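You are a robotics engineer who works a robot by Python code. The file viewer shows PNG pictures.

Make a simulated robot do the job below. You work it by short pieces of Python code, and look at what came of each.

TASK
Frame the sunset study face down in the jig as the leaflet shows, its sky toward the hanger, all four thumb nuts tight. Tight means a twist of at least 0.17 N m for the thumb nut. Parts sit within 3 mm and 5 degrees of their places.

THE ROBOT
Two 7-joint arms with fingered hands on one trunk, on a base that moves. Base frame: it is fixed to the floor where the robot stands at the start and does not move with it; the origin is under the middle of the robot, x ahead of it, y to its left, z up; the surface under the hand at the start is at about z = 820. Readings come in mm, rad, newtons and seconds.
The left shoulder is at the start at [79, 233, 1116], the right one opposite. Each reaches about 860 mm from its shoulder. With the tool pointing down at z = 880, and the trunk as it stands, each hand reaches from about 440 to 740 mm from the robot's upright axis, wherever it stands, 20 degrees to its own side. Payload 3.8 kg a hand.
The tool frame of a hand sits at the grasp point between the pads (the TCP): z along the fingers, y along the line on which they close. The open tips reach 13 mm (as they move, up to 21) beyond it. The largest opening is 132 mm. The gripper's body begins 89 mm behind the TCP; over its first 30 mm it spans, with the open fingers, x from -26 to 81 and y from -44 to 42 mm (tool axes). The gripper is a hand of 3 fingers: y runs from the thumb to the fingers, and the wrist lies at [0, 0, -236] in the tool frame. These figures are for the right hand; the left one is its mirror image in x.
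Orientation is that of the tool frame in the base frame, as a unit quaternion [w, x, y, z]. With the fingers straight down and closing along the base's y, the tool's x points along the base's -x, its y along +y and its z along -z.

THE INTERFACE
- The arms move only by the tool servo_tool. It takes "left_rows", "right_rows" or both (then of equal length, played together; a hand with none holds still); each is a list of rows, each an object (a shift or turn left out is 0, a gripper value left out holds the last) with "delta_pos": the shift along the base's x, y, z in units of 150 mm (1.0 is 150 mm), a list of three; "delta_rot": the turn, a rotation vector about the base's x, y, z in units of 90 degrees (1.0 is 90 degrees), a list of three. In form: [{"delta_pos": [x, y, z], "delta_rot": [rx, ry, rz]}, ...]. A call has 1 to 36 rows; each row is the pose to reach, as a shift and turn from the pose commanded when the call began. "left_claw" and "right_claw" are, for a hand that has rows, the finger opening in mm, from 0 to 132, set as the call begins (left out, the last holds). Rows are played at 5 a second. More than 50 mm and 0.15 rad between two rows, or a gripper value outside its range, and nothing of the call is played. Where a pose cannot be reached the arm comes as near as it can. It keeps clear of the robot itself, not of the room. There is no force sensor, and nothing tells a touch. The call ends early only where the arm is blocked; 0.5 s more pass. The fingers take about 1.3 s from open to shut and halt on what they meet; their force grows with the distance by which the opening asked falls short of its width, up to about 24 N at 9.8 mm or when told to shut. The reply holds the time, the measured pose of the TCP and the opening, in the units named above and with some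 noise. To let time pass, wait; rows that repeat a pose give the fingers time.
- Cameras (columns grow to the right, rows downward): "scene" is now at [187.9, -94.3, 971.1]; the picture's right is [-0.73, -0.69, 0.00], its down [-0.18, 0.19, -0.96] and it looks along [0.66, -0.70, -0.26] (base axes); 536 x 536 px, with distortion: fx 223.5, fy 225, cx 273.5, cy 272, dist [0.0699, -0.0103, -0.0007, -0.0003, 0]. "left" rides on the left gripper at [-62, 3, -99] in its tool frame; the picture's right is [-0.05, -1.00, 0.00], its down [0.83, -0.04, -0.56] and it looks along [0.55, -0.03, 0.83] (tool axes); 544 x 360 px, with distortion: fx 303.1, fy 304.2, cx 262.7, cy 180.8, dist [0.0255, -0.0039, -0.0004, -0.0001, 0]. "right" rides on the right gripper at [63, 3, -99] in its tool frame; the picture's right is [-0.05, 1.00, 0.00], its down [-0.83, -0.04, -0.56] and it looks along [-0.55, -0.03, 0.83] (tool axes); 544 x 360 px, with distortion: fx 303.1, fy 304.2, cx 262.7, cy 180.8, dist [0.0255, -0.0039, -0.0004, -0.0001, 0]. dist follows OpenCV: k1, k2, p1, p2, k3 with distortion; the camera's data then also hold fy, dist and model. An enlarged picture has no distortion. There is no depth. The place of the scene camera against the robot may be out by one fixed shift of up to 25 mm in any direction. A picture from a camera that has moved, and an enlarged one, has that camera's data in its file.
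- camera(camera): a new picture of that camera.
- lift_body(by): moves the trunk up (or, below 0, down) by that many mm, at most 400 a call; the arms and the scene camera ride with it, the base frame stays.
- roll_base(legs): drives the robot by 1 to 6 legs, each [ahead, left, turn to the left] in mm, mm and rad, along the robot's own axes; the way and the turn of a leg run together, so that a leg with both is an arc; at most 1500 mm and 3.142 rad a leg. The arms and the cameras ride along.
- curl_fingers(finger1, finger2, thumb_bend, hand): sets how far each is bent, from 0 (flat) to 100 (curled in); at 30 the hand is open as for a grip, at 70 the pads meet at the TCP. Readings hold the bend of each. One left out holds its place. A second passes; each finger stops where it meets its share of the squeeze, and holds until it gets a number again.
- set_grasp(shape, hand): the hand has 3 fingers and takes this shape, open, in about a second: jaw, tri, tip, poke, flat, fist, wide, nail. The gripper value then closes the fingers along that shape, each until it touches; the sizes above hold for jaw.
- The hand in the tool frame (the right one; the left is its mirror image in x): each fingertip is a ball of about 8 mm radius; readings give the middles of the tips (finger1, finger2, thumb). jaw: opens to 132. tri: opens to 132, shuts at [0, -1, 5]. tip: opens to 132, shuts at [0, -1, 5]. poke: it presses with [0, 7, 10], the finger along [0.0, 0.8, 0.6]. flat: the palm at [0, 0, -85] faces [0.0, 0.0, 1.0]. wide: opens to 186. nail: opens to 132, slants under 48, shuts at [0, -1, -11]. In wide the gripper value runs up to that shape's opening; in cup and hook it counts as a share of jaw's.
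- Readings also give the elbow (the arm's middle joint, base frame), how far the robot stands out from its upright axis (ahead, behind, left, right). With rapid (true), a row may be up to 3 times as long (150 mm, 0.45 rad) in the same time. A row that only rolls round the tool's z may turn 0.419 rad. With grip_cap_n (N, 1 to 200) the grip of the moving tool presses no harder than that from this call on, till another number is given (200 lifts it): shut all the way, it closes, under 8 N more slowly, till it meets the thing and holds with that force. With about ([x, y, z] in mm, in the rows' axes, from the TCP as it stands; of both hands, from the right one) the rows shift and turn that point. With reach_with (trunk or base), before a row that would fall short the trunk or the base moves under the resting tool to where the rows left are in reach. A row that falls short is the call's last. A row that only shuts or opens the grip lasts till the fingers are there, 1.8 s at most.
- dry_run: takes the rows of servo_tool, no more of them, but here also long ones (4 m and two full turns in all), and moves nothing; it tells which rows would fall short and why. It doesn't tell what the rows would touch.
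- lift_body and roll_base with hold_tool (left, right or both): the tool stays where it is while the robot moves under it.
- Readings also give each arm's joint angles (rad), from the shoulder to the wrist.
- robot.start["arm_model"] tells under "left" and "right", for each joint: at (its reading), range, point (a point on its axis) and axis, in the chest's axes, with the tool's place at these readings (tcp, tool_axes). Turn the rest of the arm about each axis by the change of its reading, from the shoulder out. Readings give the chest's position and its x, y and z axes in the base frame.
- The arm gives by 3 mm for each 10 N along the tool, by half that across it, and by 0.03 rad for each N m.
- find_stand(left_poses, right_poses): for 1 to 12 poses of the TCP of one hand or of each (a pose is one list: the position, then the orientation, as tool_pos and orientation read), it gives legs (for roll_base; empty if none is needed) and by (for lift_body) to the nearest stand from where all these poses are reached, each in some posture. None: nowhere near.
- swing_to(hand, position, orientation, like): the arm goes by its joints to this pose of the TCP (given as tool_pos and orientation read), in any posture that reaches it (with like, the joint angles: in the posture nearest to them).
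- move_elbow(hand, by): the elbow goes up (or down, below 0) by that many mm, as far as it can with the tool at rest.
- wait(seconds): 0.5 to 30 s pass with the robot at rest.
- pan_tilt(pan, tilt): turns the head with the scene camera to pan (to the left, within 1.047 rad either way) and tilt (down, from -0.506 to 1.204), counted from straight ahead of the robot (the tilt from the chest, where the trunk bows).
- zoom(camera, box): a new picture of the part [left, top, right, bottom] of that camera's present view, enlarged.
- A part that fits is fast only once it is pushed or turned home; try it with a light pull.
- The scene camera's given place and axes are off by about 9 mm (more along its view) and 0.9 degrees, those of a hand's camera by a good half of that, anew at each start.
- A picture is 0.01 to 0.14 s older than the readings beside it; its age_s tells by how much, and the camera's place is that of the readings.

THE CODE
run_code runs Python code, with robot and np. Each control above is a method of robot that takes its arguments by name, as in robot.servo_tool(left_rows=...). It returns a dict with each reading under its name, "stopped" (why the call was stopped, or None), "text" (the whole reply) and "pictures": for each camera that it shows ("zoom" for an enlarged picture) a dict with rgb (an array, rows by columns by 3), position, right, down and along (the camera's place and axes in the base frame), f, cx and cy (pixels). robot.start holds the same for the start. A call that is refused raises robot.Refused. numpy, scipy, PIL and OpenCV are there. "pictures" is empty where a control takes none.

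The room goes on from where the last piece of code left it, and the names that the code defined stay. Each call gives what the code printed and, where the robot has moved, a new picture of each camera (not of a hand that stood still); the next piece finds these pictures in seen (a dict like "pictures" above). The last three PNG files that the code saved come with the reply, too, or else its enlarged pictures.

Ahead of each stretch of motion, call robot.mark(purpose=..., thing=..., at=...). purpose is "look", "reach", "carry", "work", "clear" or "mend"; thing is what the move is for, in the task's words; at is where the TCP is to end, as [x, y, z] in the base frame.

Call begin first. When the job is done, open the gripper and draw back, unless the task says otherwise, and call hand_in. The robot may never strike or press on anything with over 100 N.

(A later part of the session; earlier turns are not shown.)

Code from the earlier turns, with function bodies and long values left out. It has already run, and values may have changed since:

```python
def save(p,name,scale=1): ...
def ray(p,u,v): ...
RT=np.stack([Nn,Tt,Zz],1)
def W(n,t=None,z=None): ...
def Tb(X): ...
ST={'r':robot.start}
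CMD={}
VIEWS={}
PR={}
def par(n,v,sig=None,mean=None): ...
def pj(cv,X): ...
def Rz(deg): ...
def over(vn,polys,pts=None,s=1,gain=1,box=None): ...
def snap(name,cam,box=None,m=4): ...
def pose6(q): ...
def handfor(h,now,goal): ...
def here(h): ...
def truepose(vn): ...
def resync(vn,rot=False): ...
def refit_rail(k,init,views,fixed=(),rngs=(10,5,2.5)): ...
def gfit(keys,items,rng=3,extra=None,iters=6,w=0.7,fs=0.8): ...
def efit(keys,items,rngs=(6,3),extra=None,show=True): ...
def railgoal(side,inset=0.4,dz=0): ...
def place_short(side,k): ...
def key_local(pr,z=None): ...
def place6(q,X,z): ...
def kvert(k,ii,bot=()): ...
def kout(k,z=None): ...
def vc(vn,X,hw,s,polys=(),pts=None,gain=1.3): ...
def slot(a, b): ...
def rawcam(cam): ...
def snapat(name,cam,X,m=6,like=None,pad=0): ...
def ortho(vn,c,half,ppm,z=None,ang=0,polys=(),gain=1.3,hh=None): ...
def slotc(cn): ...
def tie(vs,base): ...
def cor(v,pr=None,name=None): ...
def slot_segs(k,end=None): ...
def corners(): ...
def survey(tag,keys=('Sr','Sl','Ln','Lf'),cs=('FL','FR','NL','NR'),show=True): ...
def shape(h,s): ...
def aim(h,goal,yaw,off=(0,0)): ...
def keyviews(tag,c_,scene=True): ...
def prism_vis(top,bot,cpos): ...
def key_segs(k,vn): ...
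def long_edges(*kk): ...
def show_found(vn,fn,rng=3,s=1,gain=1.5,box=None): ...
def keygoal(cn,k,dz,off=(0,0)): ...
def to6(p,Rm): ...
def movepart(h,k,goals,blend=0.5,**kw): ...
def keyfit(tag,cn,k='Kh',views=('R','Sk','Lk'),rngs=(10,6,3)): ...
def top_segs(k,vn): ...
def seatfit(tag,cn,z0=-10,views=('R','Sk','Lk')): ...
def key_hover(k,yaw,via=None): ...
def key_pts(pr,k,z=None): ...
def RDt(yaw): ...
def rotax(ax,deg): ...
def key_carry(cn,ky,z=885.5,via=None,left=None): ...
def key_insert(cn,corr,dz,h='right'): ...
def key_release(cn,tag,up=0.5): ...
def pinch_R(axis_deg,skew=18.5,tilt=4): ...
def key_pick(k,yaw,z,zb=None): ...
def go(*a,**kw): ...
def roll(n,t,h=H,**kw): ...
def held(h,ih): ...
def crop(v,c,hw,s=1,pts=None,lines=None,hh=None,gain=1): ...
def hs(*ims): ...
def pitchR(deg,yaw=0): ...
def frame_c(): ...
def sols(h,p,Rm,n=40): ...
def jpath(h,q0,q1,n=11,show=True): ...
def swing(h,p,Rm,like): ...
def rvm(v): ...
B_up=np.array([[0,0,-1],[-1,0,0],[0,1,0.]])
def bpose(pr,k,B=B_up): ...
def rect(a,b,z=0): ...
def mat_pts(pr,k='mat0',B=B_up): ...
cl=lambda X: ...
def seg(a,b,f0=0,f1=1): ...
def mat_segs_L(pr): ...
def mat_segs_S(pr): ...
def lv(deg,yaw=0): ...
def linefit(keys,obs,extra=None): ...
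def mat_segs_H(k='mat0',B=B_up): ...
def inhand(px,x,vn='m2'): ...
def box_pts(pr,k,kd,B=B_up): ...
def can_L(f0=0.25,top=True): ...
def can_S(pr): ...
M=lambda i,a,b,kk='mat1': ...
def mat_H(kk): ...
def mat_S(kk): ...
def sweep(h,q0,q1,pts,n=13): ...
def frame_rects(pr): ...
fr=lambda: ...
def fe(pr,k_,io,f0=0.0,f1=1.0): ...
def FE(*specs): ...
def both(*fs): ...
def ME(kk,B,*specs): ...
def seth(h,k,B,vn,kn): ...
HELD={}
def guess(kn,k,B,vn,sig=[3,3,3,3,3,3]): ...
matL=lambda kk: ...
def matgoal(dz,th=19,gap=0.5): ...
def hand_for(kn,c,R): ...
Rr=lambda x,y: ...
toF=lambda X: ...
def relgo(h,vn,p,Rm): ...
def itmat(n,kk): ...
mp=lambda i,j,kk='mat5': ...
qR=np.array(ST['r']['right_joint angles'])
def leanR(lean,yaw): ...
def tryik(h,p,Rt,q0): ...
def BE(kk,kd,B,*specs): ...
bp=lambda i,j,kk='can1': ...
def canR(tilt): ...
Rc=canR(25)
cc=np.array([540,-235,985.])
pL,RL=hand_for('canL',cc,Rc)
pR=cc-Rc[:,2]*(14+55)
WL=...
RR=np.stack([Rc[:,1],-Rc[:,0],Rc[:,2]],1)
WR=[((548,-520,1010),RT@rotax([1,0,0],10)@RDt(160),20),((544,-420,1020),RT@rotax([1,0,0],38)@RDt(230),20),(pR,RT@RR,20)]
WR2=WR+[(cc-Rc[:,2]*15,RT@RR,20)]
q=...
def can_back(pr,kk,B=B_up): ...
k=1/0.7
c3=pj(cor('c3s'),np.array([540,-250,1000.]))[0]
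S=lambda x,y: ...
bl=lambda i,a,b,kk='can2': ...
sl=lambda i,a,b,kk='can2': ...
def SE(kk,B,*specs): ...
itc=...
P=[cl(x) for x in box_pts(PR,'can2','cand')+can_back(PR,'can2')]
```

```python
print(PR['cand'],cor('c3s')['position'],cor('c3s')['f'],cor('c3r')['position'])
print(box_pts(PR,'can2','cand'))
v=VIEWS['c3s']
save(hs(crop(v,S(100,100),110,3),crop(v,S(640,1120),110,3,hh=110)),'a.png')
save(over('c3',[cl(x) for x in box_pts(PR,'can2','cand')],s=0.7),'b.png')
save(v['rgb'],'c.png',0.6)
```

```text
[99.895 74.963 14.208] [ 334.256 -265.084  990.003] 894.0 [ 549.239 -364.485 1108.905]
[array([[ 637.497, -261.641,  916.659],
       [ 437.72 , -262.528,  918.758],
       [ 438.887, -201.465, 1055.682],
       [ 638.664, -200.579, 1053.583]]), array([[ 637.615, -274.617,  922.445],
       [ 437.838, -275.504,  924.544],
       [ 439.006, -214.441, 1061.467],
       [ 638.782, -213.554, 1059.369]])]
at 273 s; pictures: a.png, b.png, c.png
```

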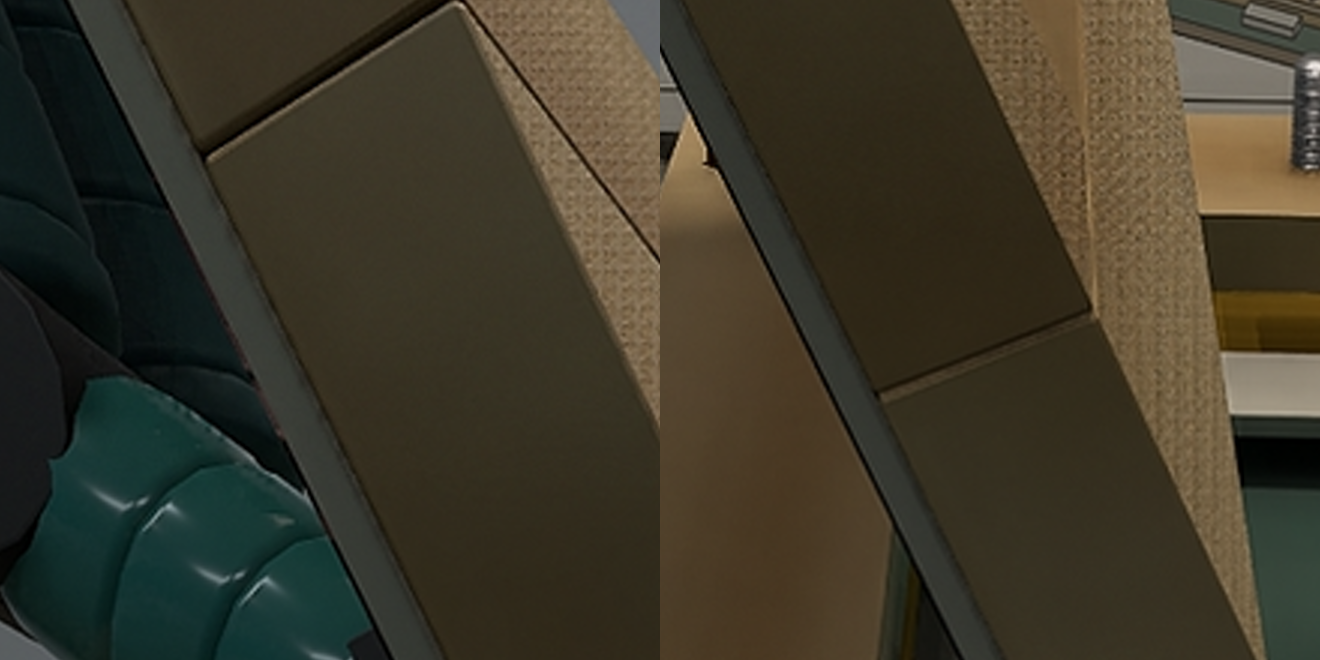

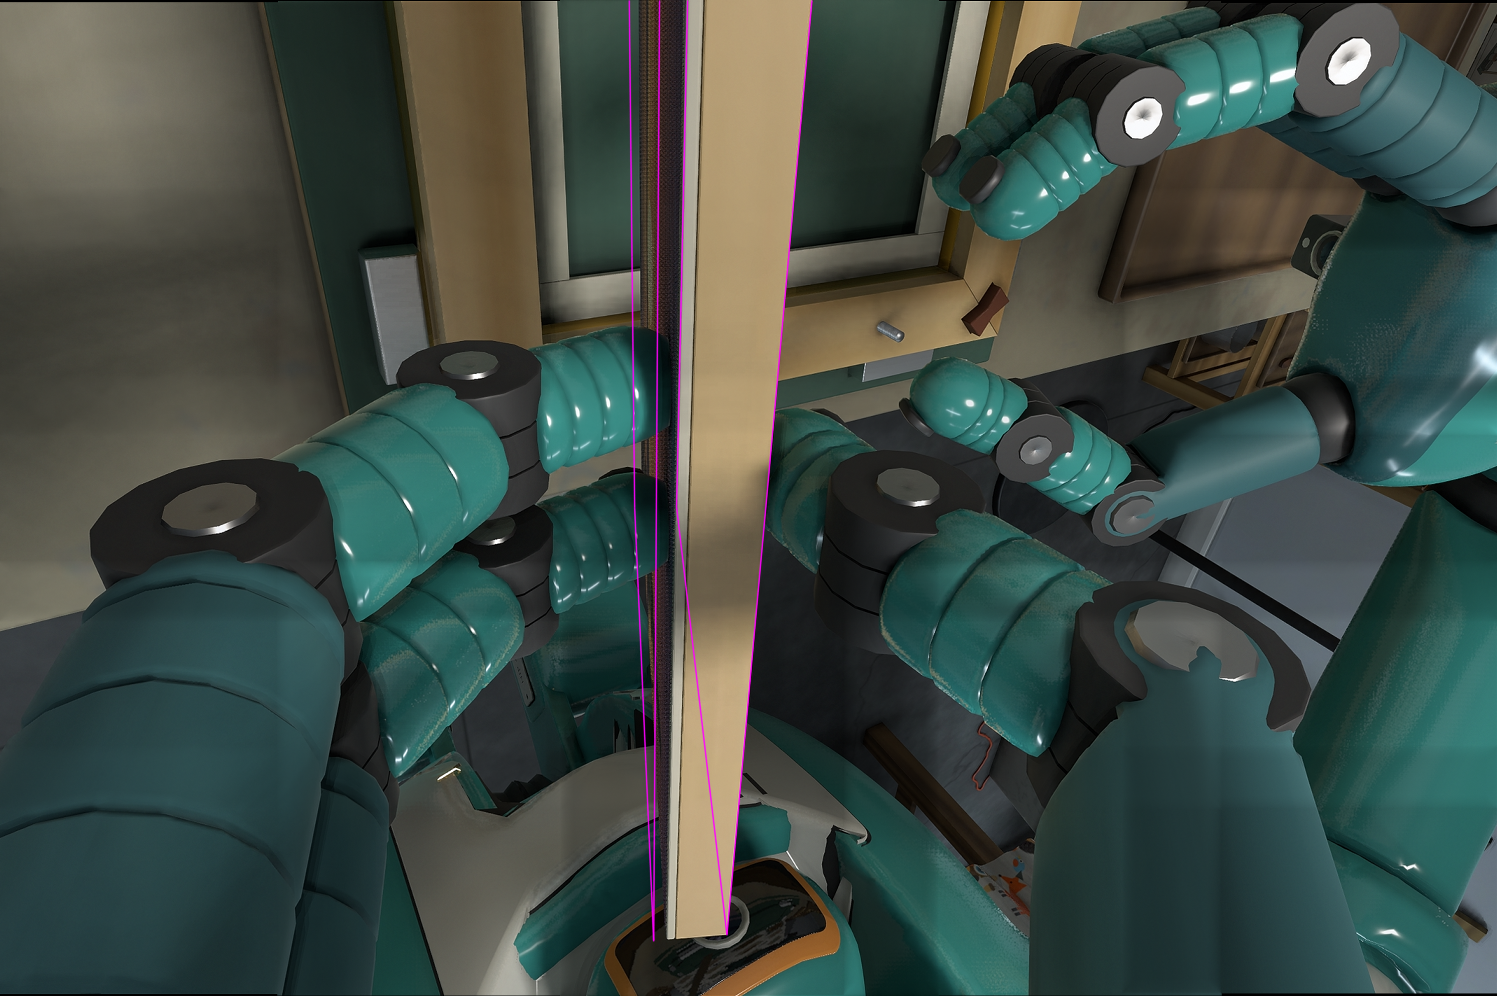

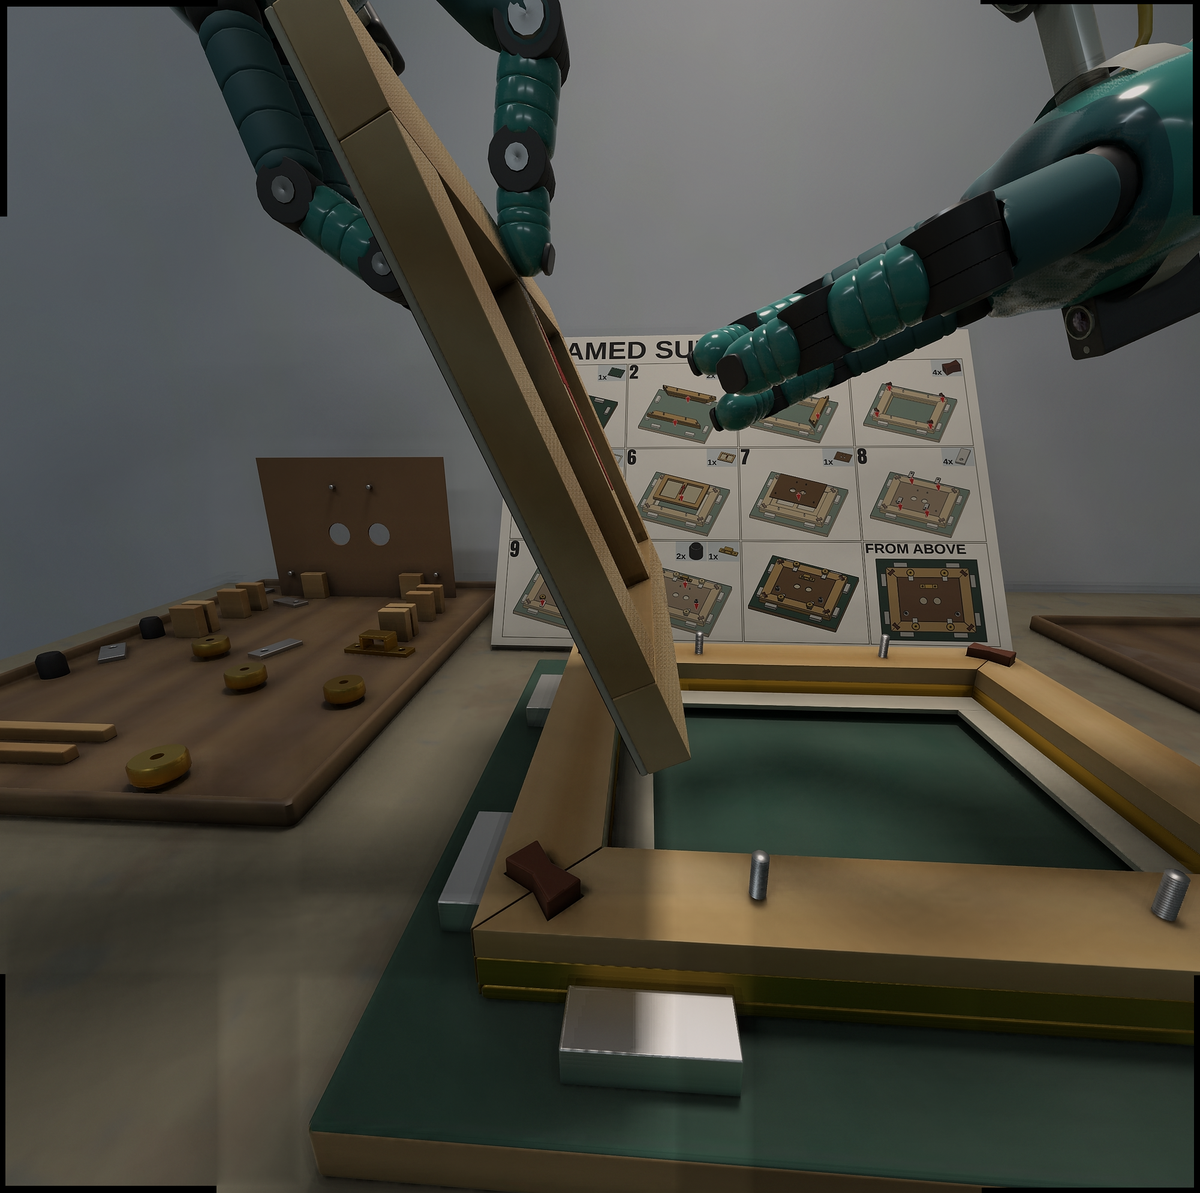

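```python
P=[cl(x) for x in box_pts(PR,'can2','cand')]
save(over('c3s',P+fr(),s=0.75,box=[300,0,1500,1700]),'a.png')
cv=cor('c3s')
def onn(px,n):
    o,d=ray(cv,*px);return o+d*(n-o[0])/d[0]
X=[onn(np.array(p_)/0.6,438.3) for p_ in [(267,8),(640,773),(690,760),(342,142),(391,111),(615,696),(654,684)]]
print(np.round(X,1));print(np.linalg.norm(X[0]-X[1]),np.linalg.norm(X[1]-X[2]),np.linalg.norm(X[3]-X[4]),np.linalg.norm(X[5]-X[6]),np.linalg.norm(X[4]-X[6]))
```

```text
[[ 438.3 -205.3 1055. ]
 [ 438.3 -265.   918.7]
 [ 438.3 -276.   922.4]
 [ 438.3 -214.7 1037.4]
 [ 438.3 -223.5 1041.2]
 [ 438.3 -259.4  937.6]
 [ 438.3 -267.7  940.6]]
148.81788579442377 11.590261735823173 9.617419296208487 8.807557091882279 109.95016843118243
at 273 s; pictures: a.png
```

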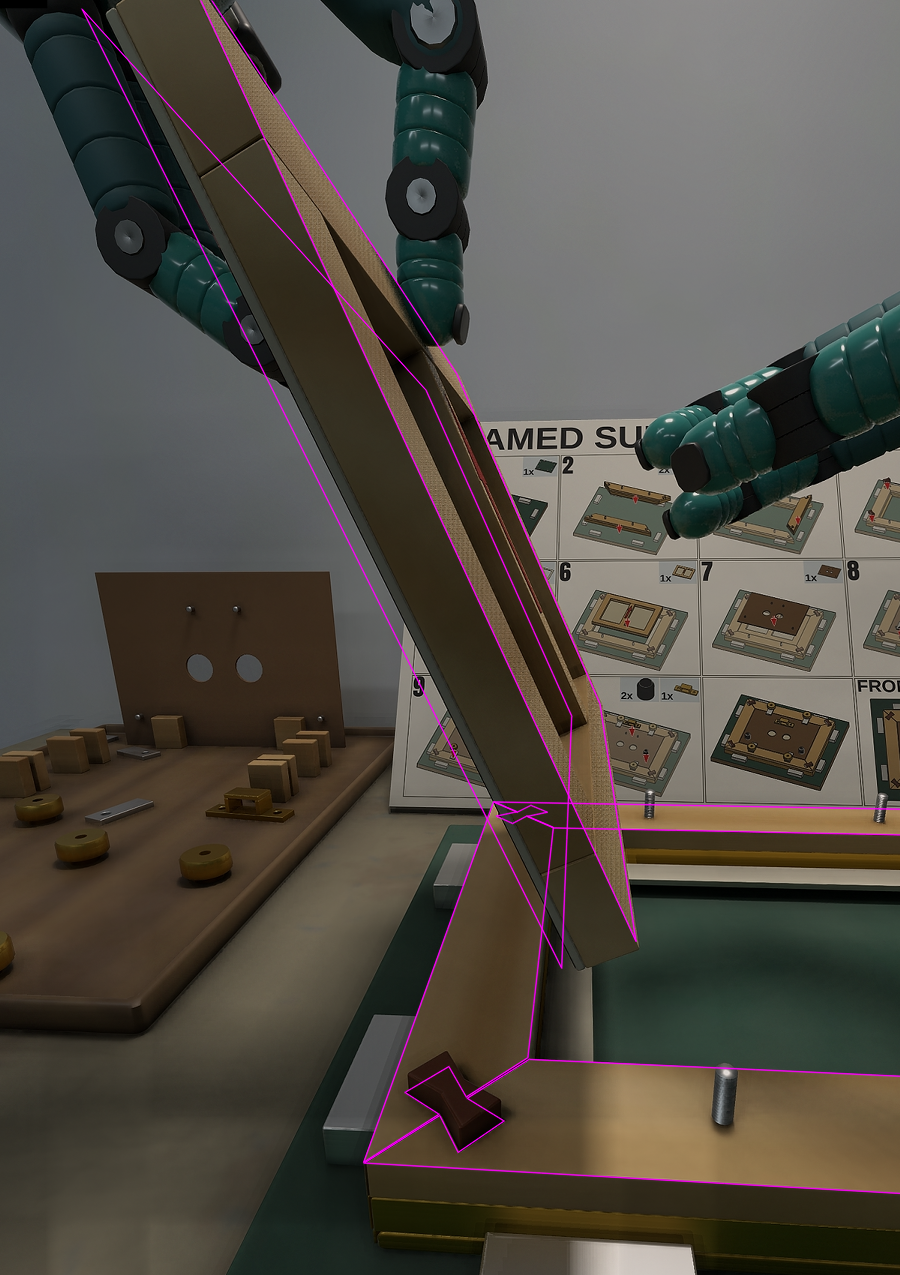

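```python
ims=[]
for n,(x,y) in (('c0',(700,790)),('c1',(700,920)),('c2',(695,920)),('c3',(698,920))):
    ims.append(crop(VIEWS[n],(x*k,y*k),90,2.1,gain=1.2))
ims2=[]
for n,(x,y) in (('c0',(735,60)),('c1',(740,60)),('c2',(740,60)),('c3',(745,60))):
    ims2.append(crop(VIEWS[n],(x*k,y*k),126,1.5,hh=80,gain=1.2))
save(np.vstack([hs(*ims),hs(*ims2)]),'a.png')
save(VIEWS['c1']['rgb'],'b.png',0.7)
print([(n,VIEWS[n]['f'],VIEWS[n]['cx'],VIEWS[n]['cy'],VIEWS[n]['rgb'].shape) for n in ('c0','c1','c2','c3')])
```

```text
[('c0', 1212.4, np.float64(1033.5762889695752), np.float64(714.0729118323362), (1423, 2139, 3)), ('c1', 1212.4, np.float64(1033.2315788175872), np.float64(713.9543043942034), (1423, 2138, 3)), ('c2', 1212.4, np.float64(1033.7114425930656), np.float64(714.1798828489211), (1424, 2140, 3)), ('c3', 1212.4, np.float64(1033.513925263512), np.float64(714.1009389714721), (1423, 2139, 3))]
at 273 s; pictures: a.png, b.png
```

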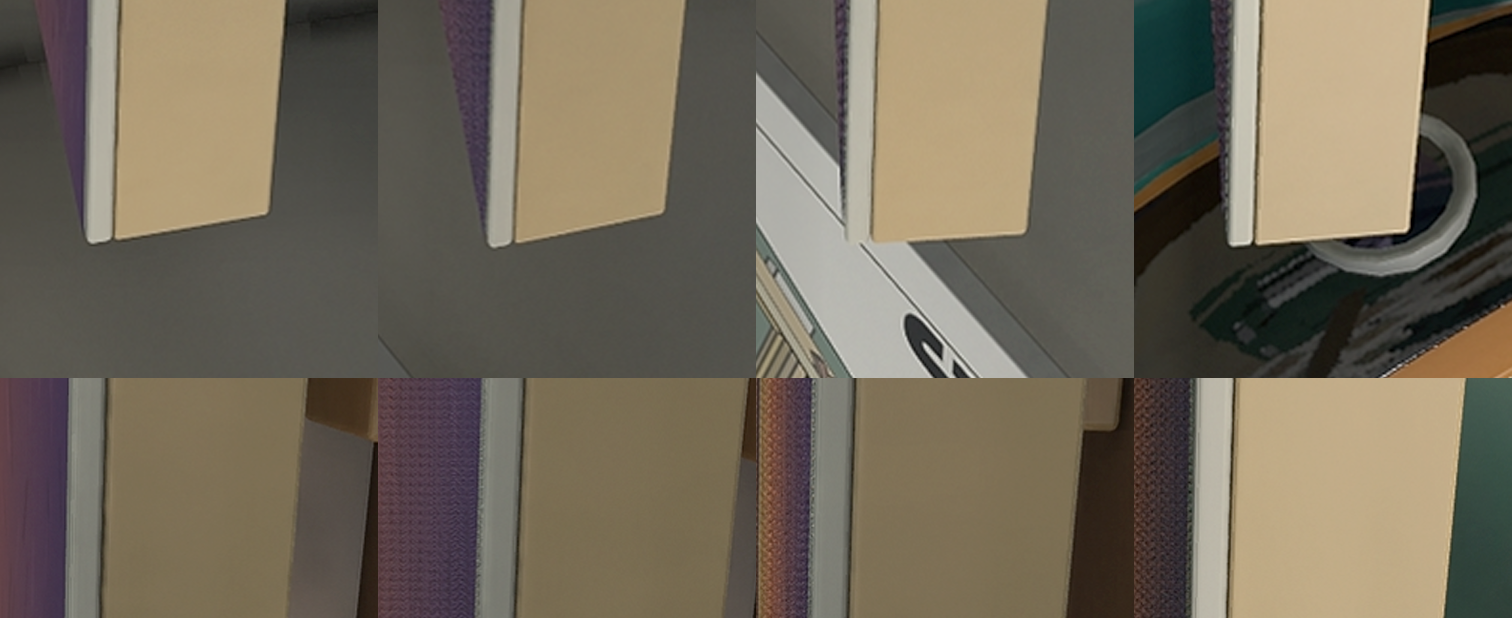

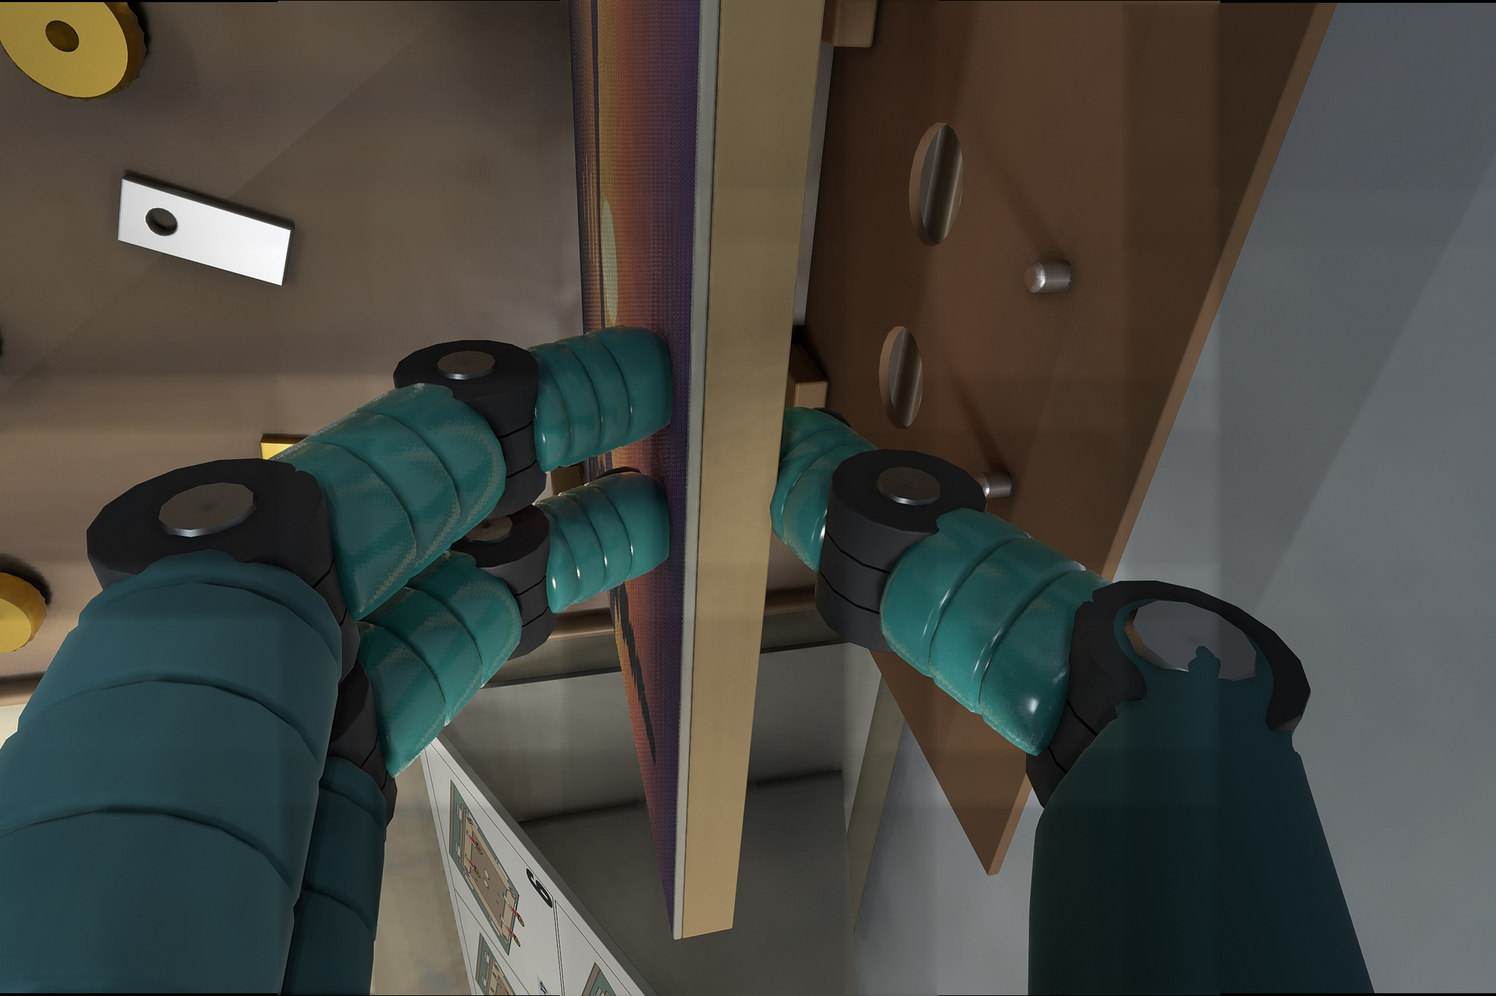

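```python
c,R=bpose(PR,'can2')
Rh=np.stack([R[:,1],-R[:,0],R[:,2]],1)@rotax([1,0,0],-3)
ph=c+R@np.array([0,0,-12.6])-Rh@np.array([0,-0.5,4.4])
p,Rw=relgo('right','c3r',ph,Rh);zt=Rh[:,2];print(p)
robot.mark(purpose='reach',thing='canvas cross bar',at=[float(x) for x in W(p)])
go(right=[(p-zt*18,Rw,12),(p-zt*4,Rw,5),(p,Rw,2)])
snap('c4','left');snap('c4s','scene');snap('c4r','right')
save(VIEWS['c4r']['rgb'],'a.png',0.7);save(vc('c3s',(540,-250,1000),480,1.2) if False else crop(VIEWS['c4s'],c3,480,1.2),'b.png');save(VIEWS['c4']['rgb'],'c.png',0.6)
```

```text
[ 539.028 -243.946  993.857]
right pos [ 538.809 -247.193  993.4  ] yaw -92.40 z-axis [  4.1  91.1 -41. ] err [-0.219 -3.247 -0.457] [-0.05   0.281  0.653] grip 29.7 tip 
   tips [[12.5, 22.8, 4.9], [-11.8, 23.2, 6.8], [0.3, -23.7, 3.6]] q [1.239, 1.058, -0.689, 2.119, -1.332, 0.756, -2.026] elbow [ 399. -725. 1016.]
t 276.0 base [ 104.818 -266.002] head -0.003 chest z 1108.2 stopped None
at 276 s; pictures: scene, right, a.png, b.png, c.png
```

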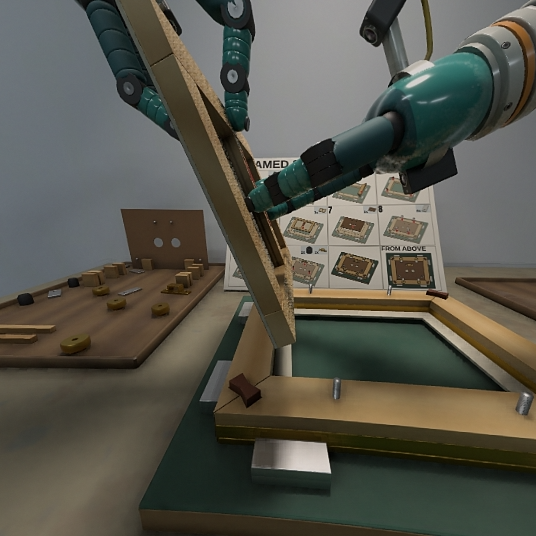

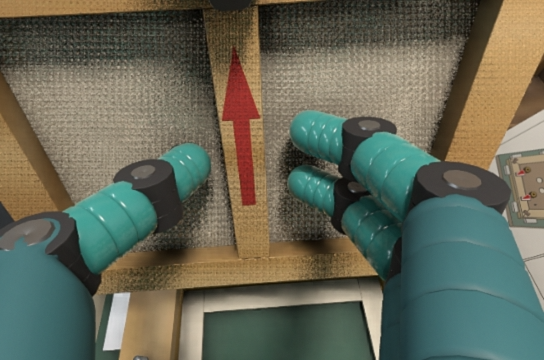

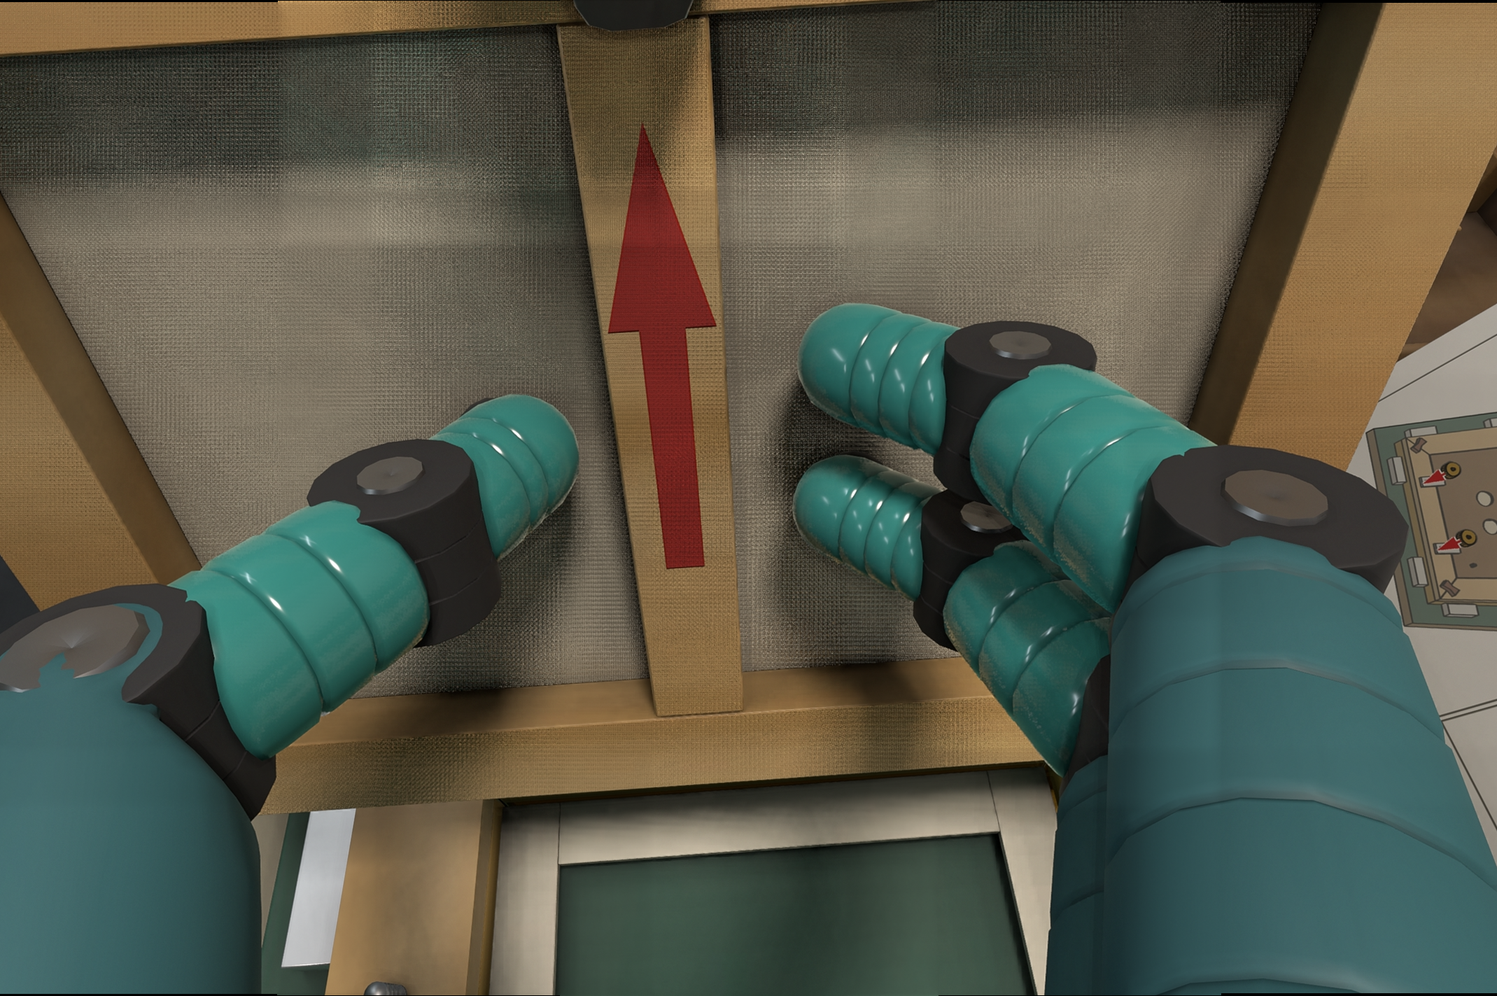

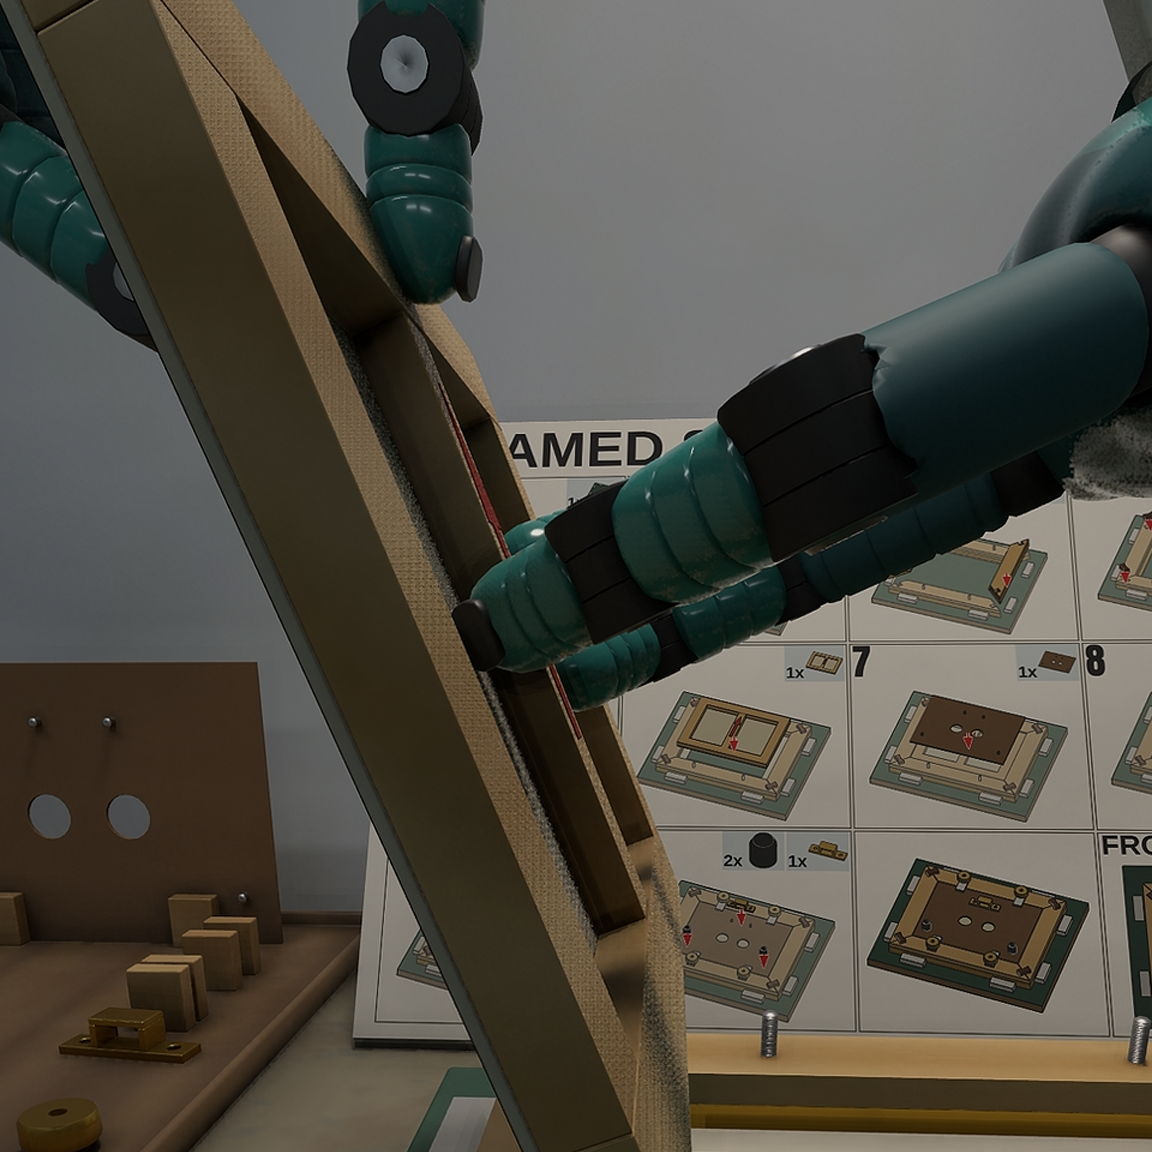

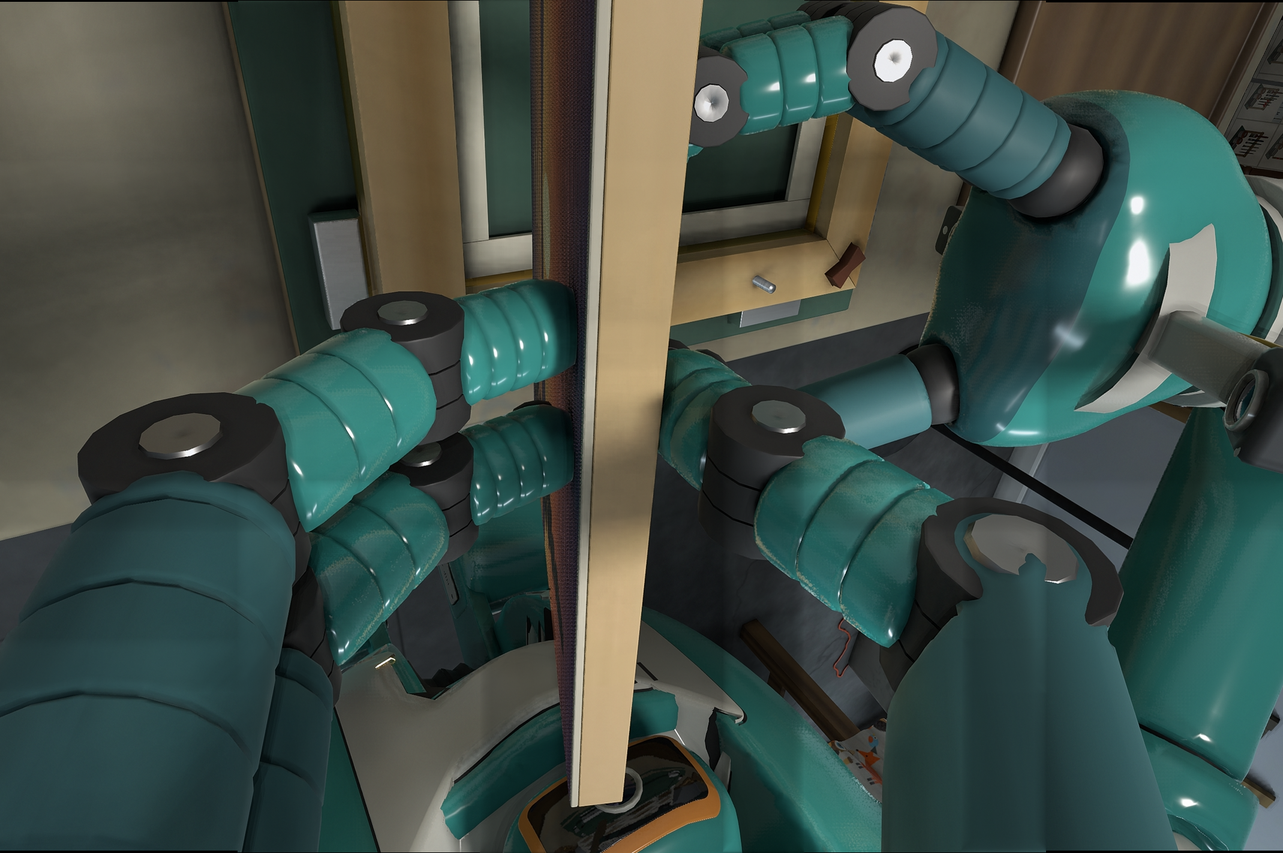

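```python
PR['v_c4s']=PR['v_c3s'].copy();PR['v_c4']=PR['v_c3'].copy()
par('can3',PR['can2'],[10]*6)
par('cand',[100,75,11.5],[0.1,0.1,0.5]);par('cans',[20,16,9.8],[0.1,0.1,0.5])
bl=lambda i,a,b,kk='can3':(lambda pr:(box_pts(pr,kk,'cand')[i][a],box_pts(pr,kk,'cand')[i][b]))
sl=lambda i,a,b,kk='can3':(lambda pr:(can_back(pr,kk)[i][a],can_back(pr,kk)[i][b]))
linefit(['can3'],[('c4r',bl(1,0,1),np.array([(300,812),(1030,762)])*k),('c4r',bl(1,0,3),np.array([(1495,125),(1385,380)])*k),
  ('c4r',sl(1,0,3),np.array([(558,30),(657,712)])*k),('c4r',sl(0,1,2),np.array([(710,20),(743,708)])*k),('c4r',sl(1,2,3),np.array([(10,56),(550,26)])*k),('c4r',sl(0,0,3),np.array([(1385,5),(1240,440)])*k),
  ('c4s',bl(0,1,2),[S(3,8),S(521,1145)]),('c4s',bl(1,1,2),[S(150,5),S(633,1140)]),('c4s',bl(1,0,3),[S(497,425),S(668,875)])])
itc=[('c4r',both(BE('can3','cand',B_up,(1,0,3,0.45,0.7),(1,0,1,0.2,0.85)),SE('can3',B_up,(1,1,2,0.4,0.7),(0,0,3,0.5,0.95),(1,0,3,0.02,0.98),(0,1,2,0.02,0.98),(1,2,3,0.2,0.95),(0,0,1,0.3,0.95),(1,0,1,0.05,0.9)),FE(('Sl','i',0.05,0.95)))),
     ('c4s',both(BE('can3','cand',B_up,(0,1,2,0.05,0.85),(1,1,2,0.05,0.85),(1,0,3,0.05,0.3),(1,0,1,0.1,0.9)),SE('can3',B_up,(1,1,2,0.05,0.9)),FE(('Ln','i'),('Ln','o',0.3,1),('Lf','i',0.05,0.8),('Sl','o',0,0.5)))),
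     ('c4',BE('can3','cand',B_up,(0,2,3,0,0.25),(1,2,3,0,0.25),(1,2,3,0.55,0.7),(0,2,3,0.55,0.7)))]
efit(['can3','cand','v_c4','v_c4r','v_c4s'],itc,rngs=(7,3))
print(seth('right','can3',B_up,'c4r','canR'),truepose('c4r')[0],PR['v_c4r'])
o,Rr_=HELD['canR'];print('tips in canvas',(np.array(ST['r']['right_fingertips'])-o)@Rr_)
P=[cl(x) for x in box_pts(PR,'can3','cand')+can_back(PR,'can3')]
save(over('c4r',P,s=0.7),'a.png')
```

```text
[('can3', array([ 536.952, -231.663,  983.868,  -17.503,  -16.422,  -88.491]))] res [  8.1  -2.  -12.6  -2.6   0.5   2.3  -2.3  -3.3  -1.5   3.3   3.1  15.7   1.5   1.8   0.1   0.5   5.4   2.1]
[('c4r', 187, 0.74), ('c4s', 207, 0.09), ('c4', 51, 0.09)]
can3 [ 536.865 -231.972  984.553  -17.498  -16.496  -88.823] +- [0.542 0.161 0.376 0.086 0.069 0.051]
cand [99.912 74.864 11.823] +- [0.057 0.075 0.077]
(array([-2.037, -2.691, 18.451]), array([[ 0.001,  0.999,  0.044],
       [-0.999,  0.002, -0.044],
       [-0.044, -0.044,  0.998]])) [ 538.815 -248.061  993.996] [ 0.    -0.     0.     0.075  0.453 -0.963]
tips in canvas [[-24.865  15.185 -13.998]
 [-25.361  -9.174 -13.195]
 [ 21.641   2.939 -13.799]]
at 276 s; pictures: a.png
```

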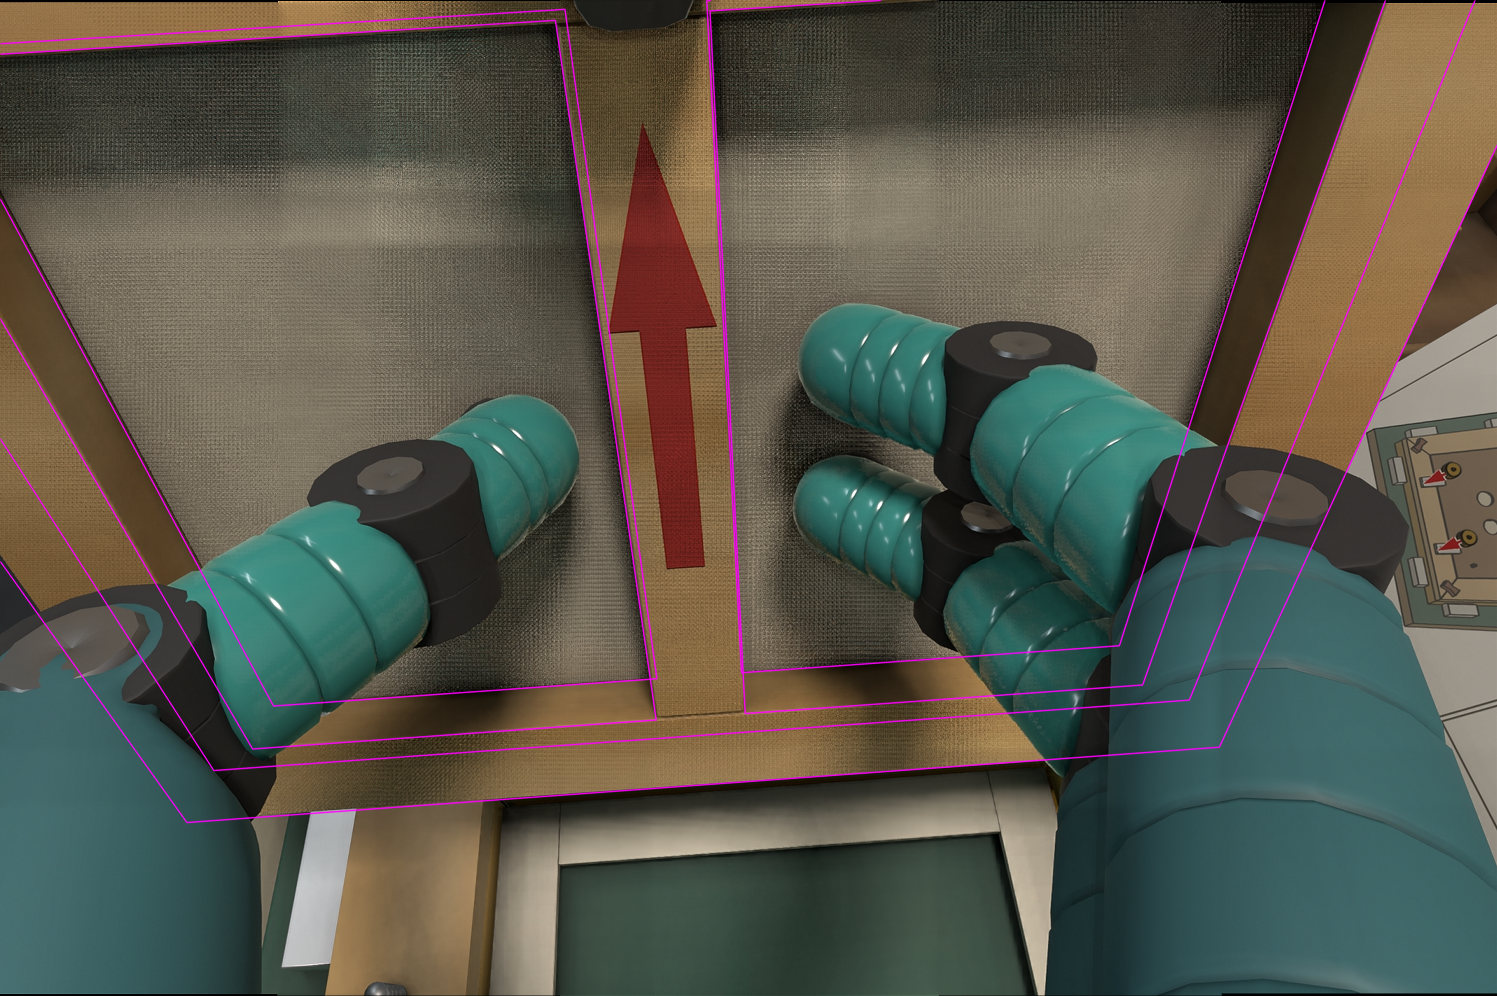

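```python
p0=Tb(CMD['right'][0]);Rt=RT.T@CMD['right'][1]
go(right=[(p0-Rt[:,1]*1.2,None,2)],rc=0,hold=4,grip_cap_n=18)
snap('c5','left');snap('c5s','scene');snap('c5r','right')
save(VIEWS['c5r']['rgb'],'a.png',0.7);save(crop(VIEWS['c5s'],c3,480,1.2),'b.png')
```

```text
right pos [ 538.598 -247.718  994.5  ] yaw -92.58 z-axis [  4.4  91.  -41.1] err [ 0.768 -3.835  0.658] [-0.119  0.289  0.467] grip 10.3 tip 
   tips [[12.2, 12.1, 4.3], [-12.0, 12.1, 5.3], [0.4, -13.7, 3.9]] q [1.239, 1.061, -0.691, 2.124, -1.337, 0.752, -2.021] elbow [ 399. -725. 1016.]
t 278.2 base [ 104.818 -266.002] head -0.003 chest z 1108.2 stopped None
at 278 s; pictures: scene, right, a.png, b.png
```

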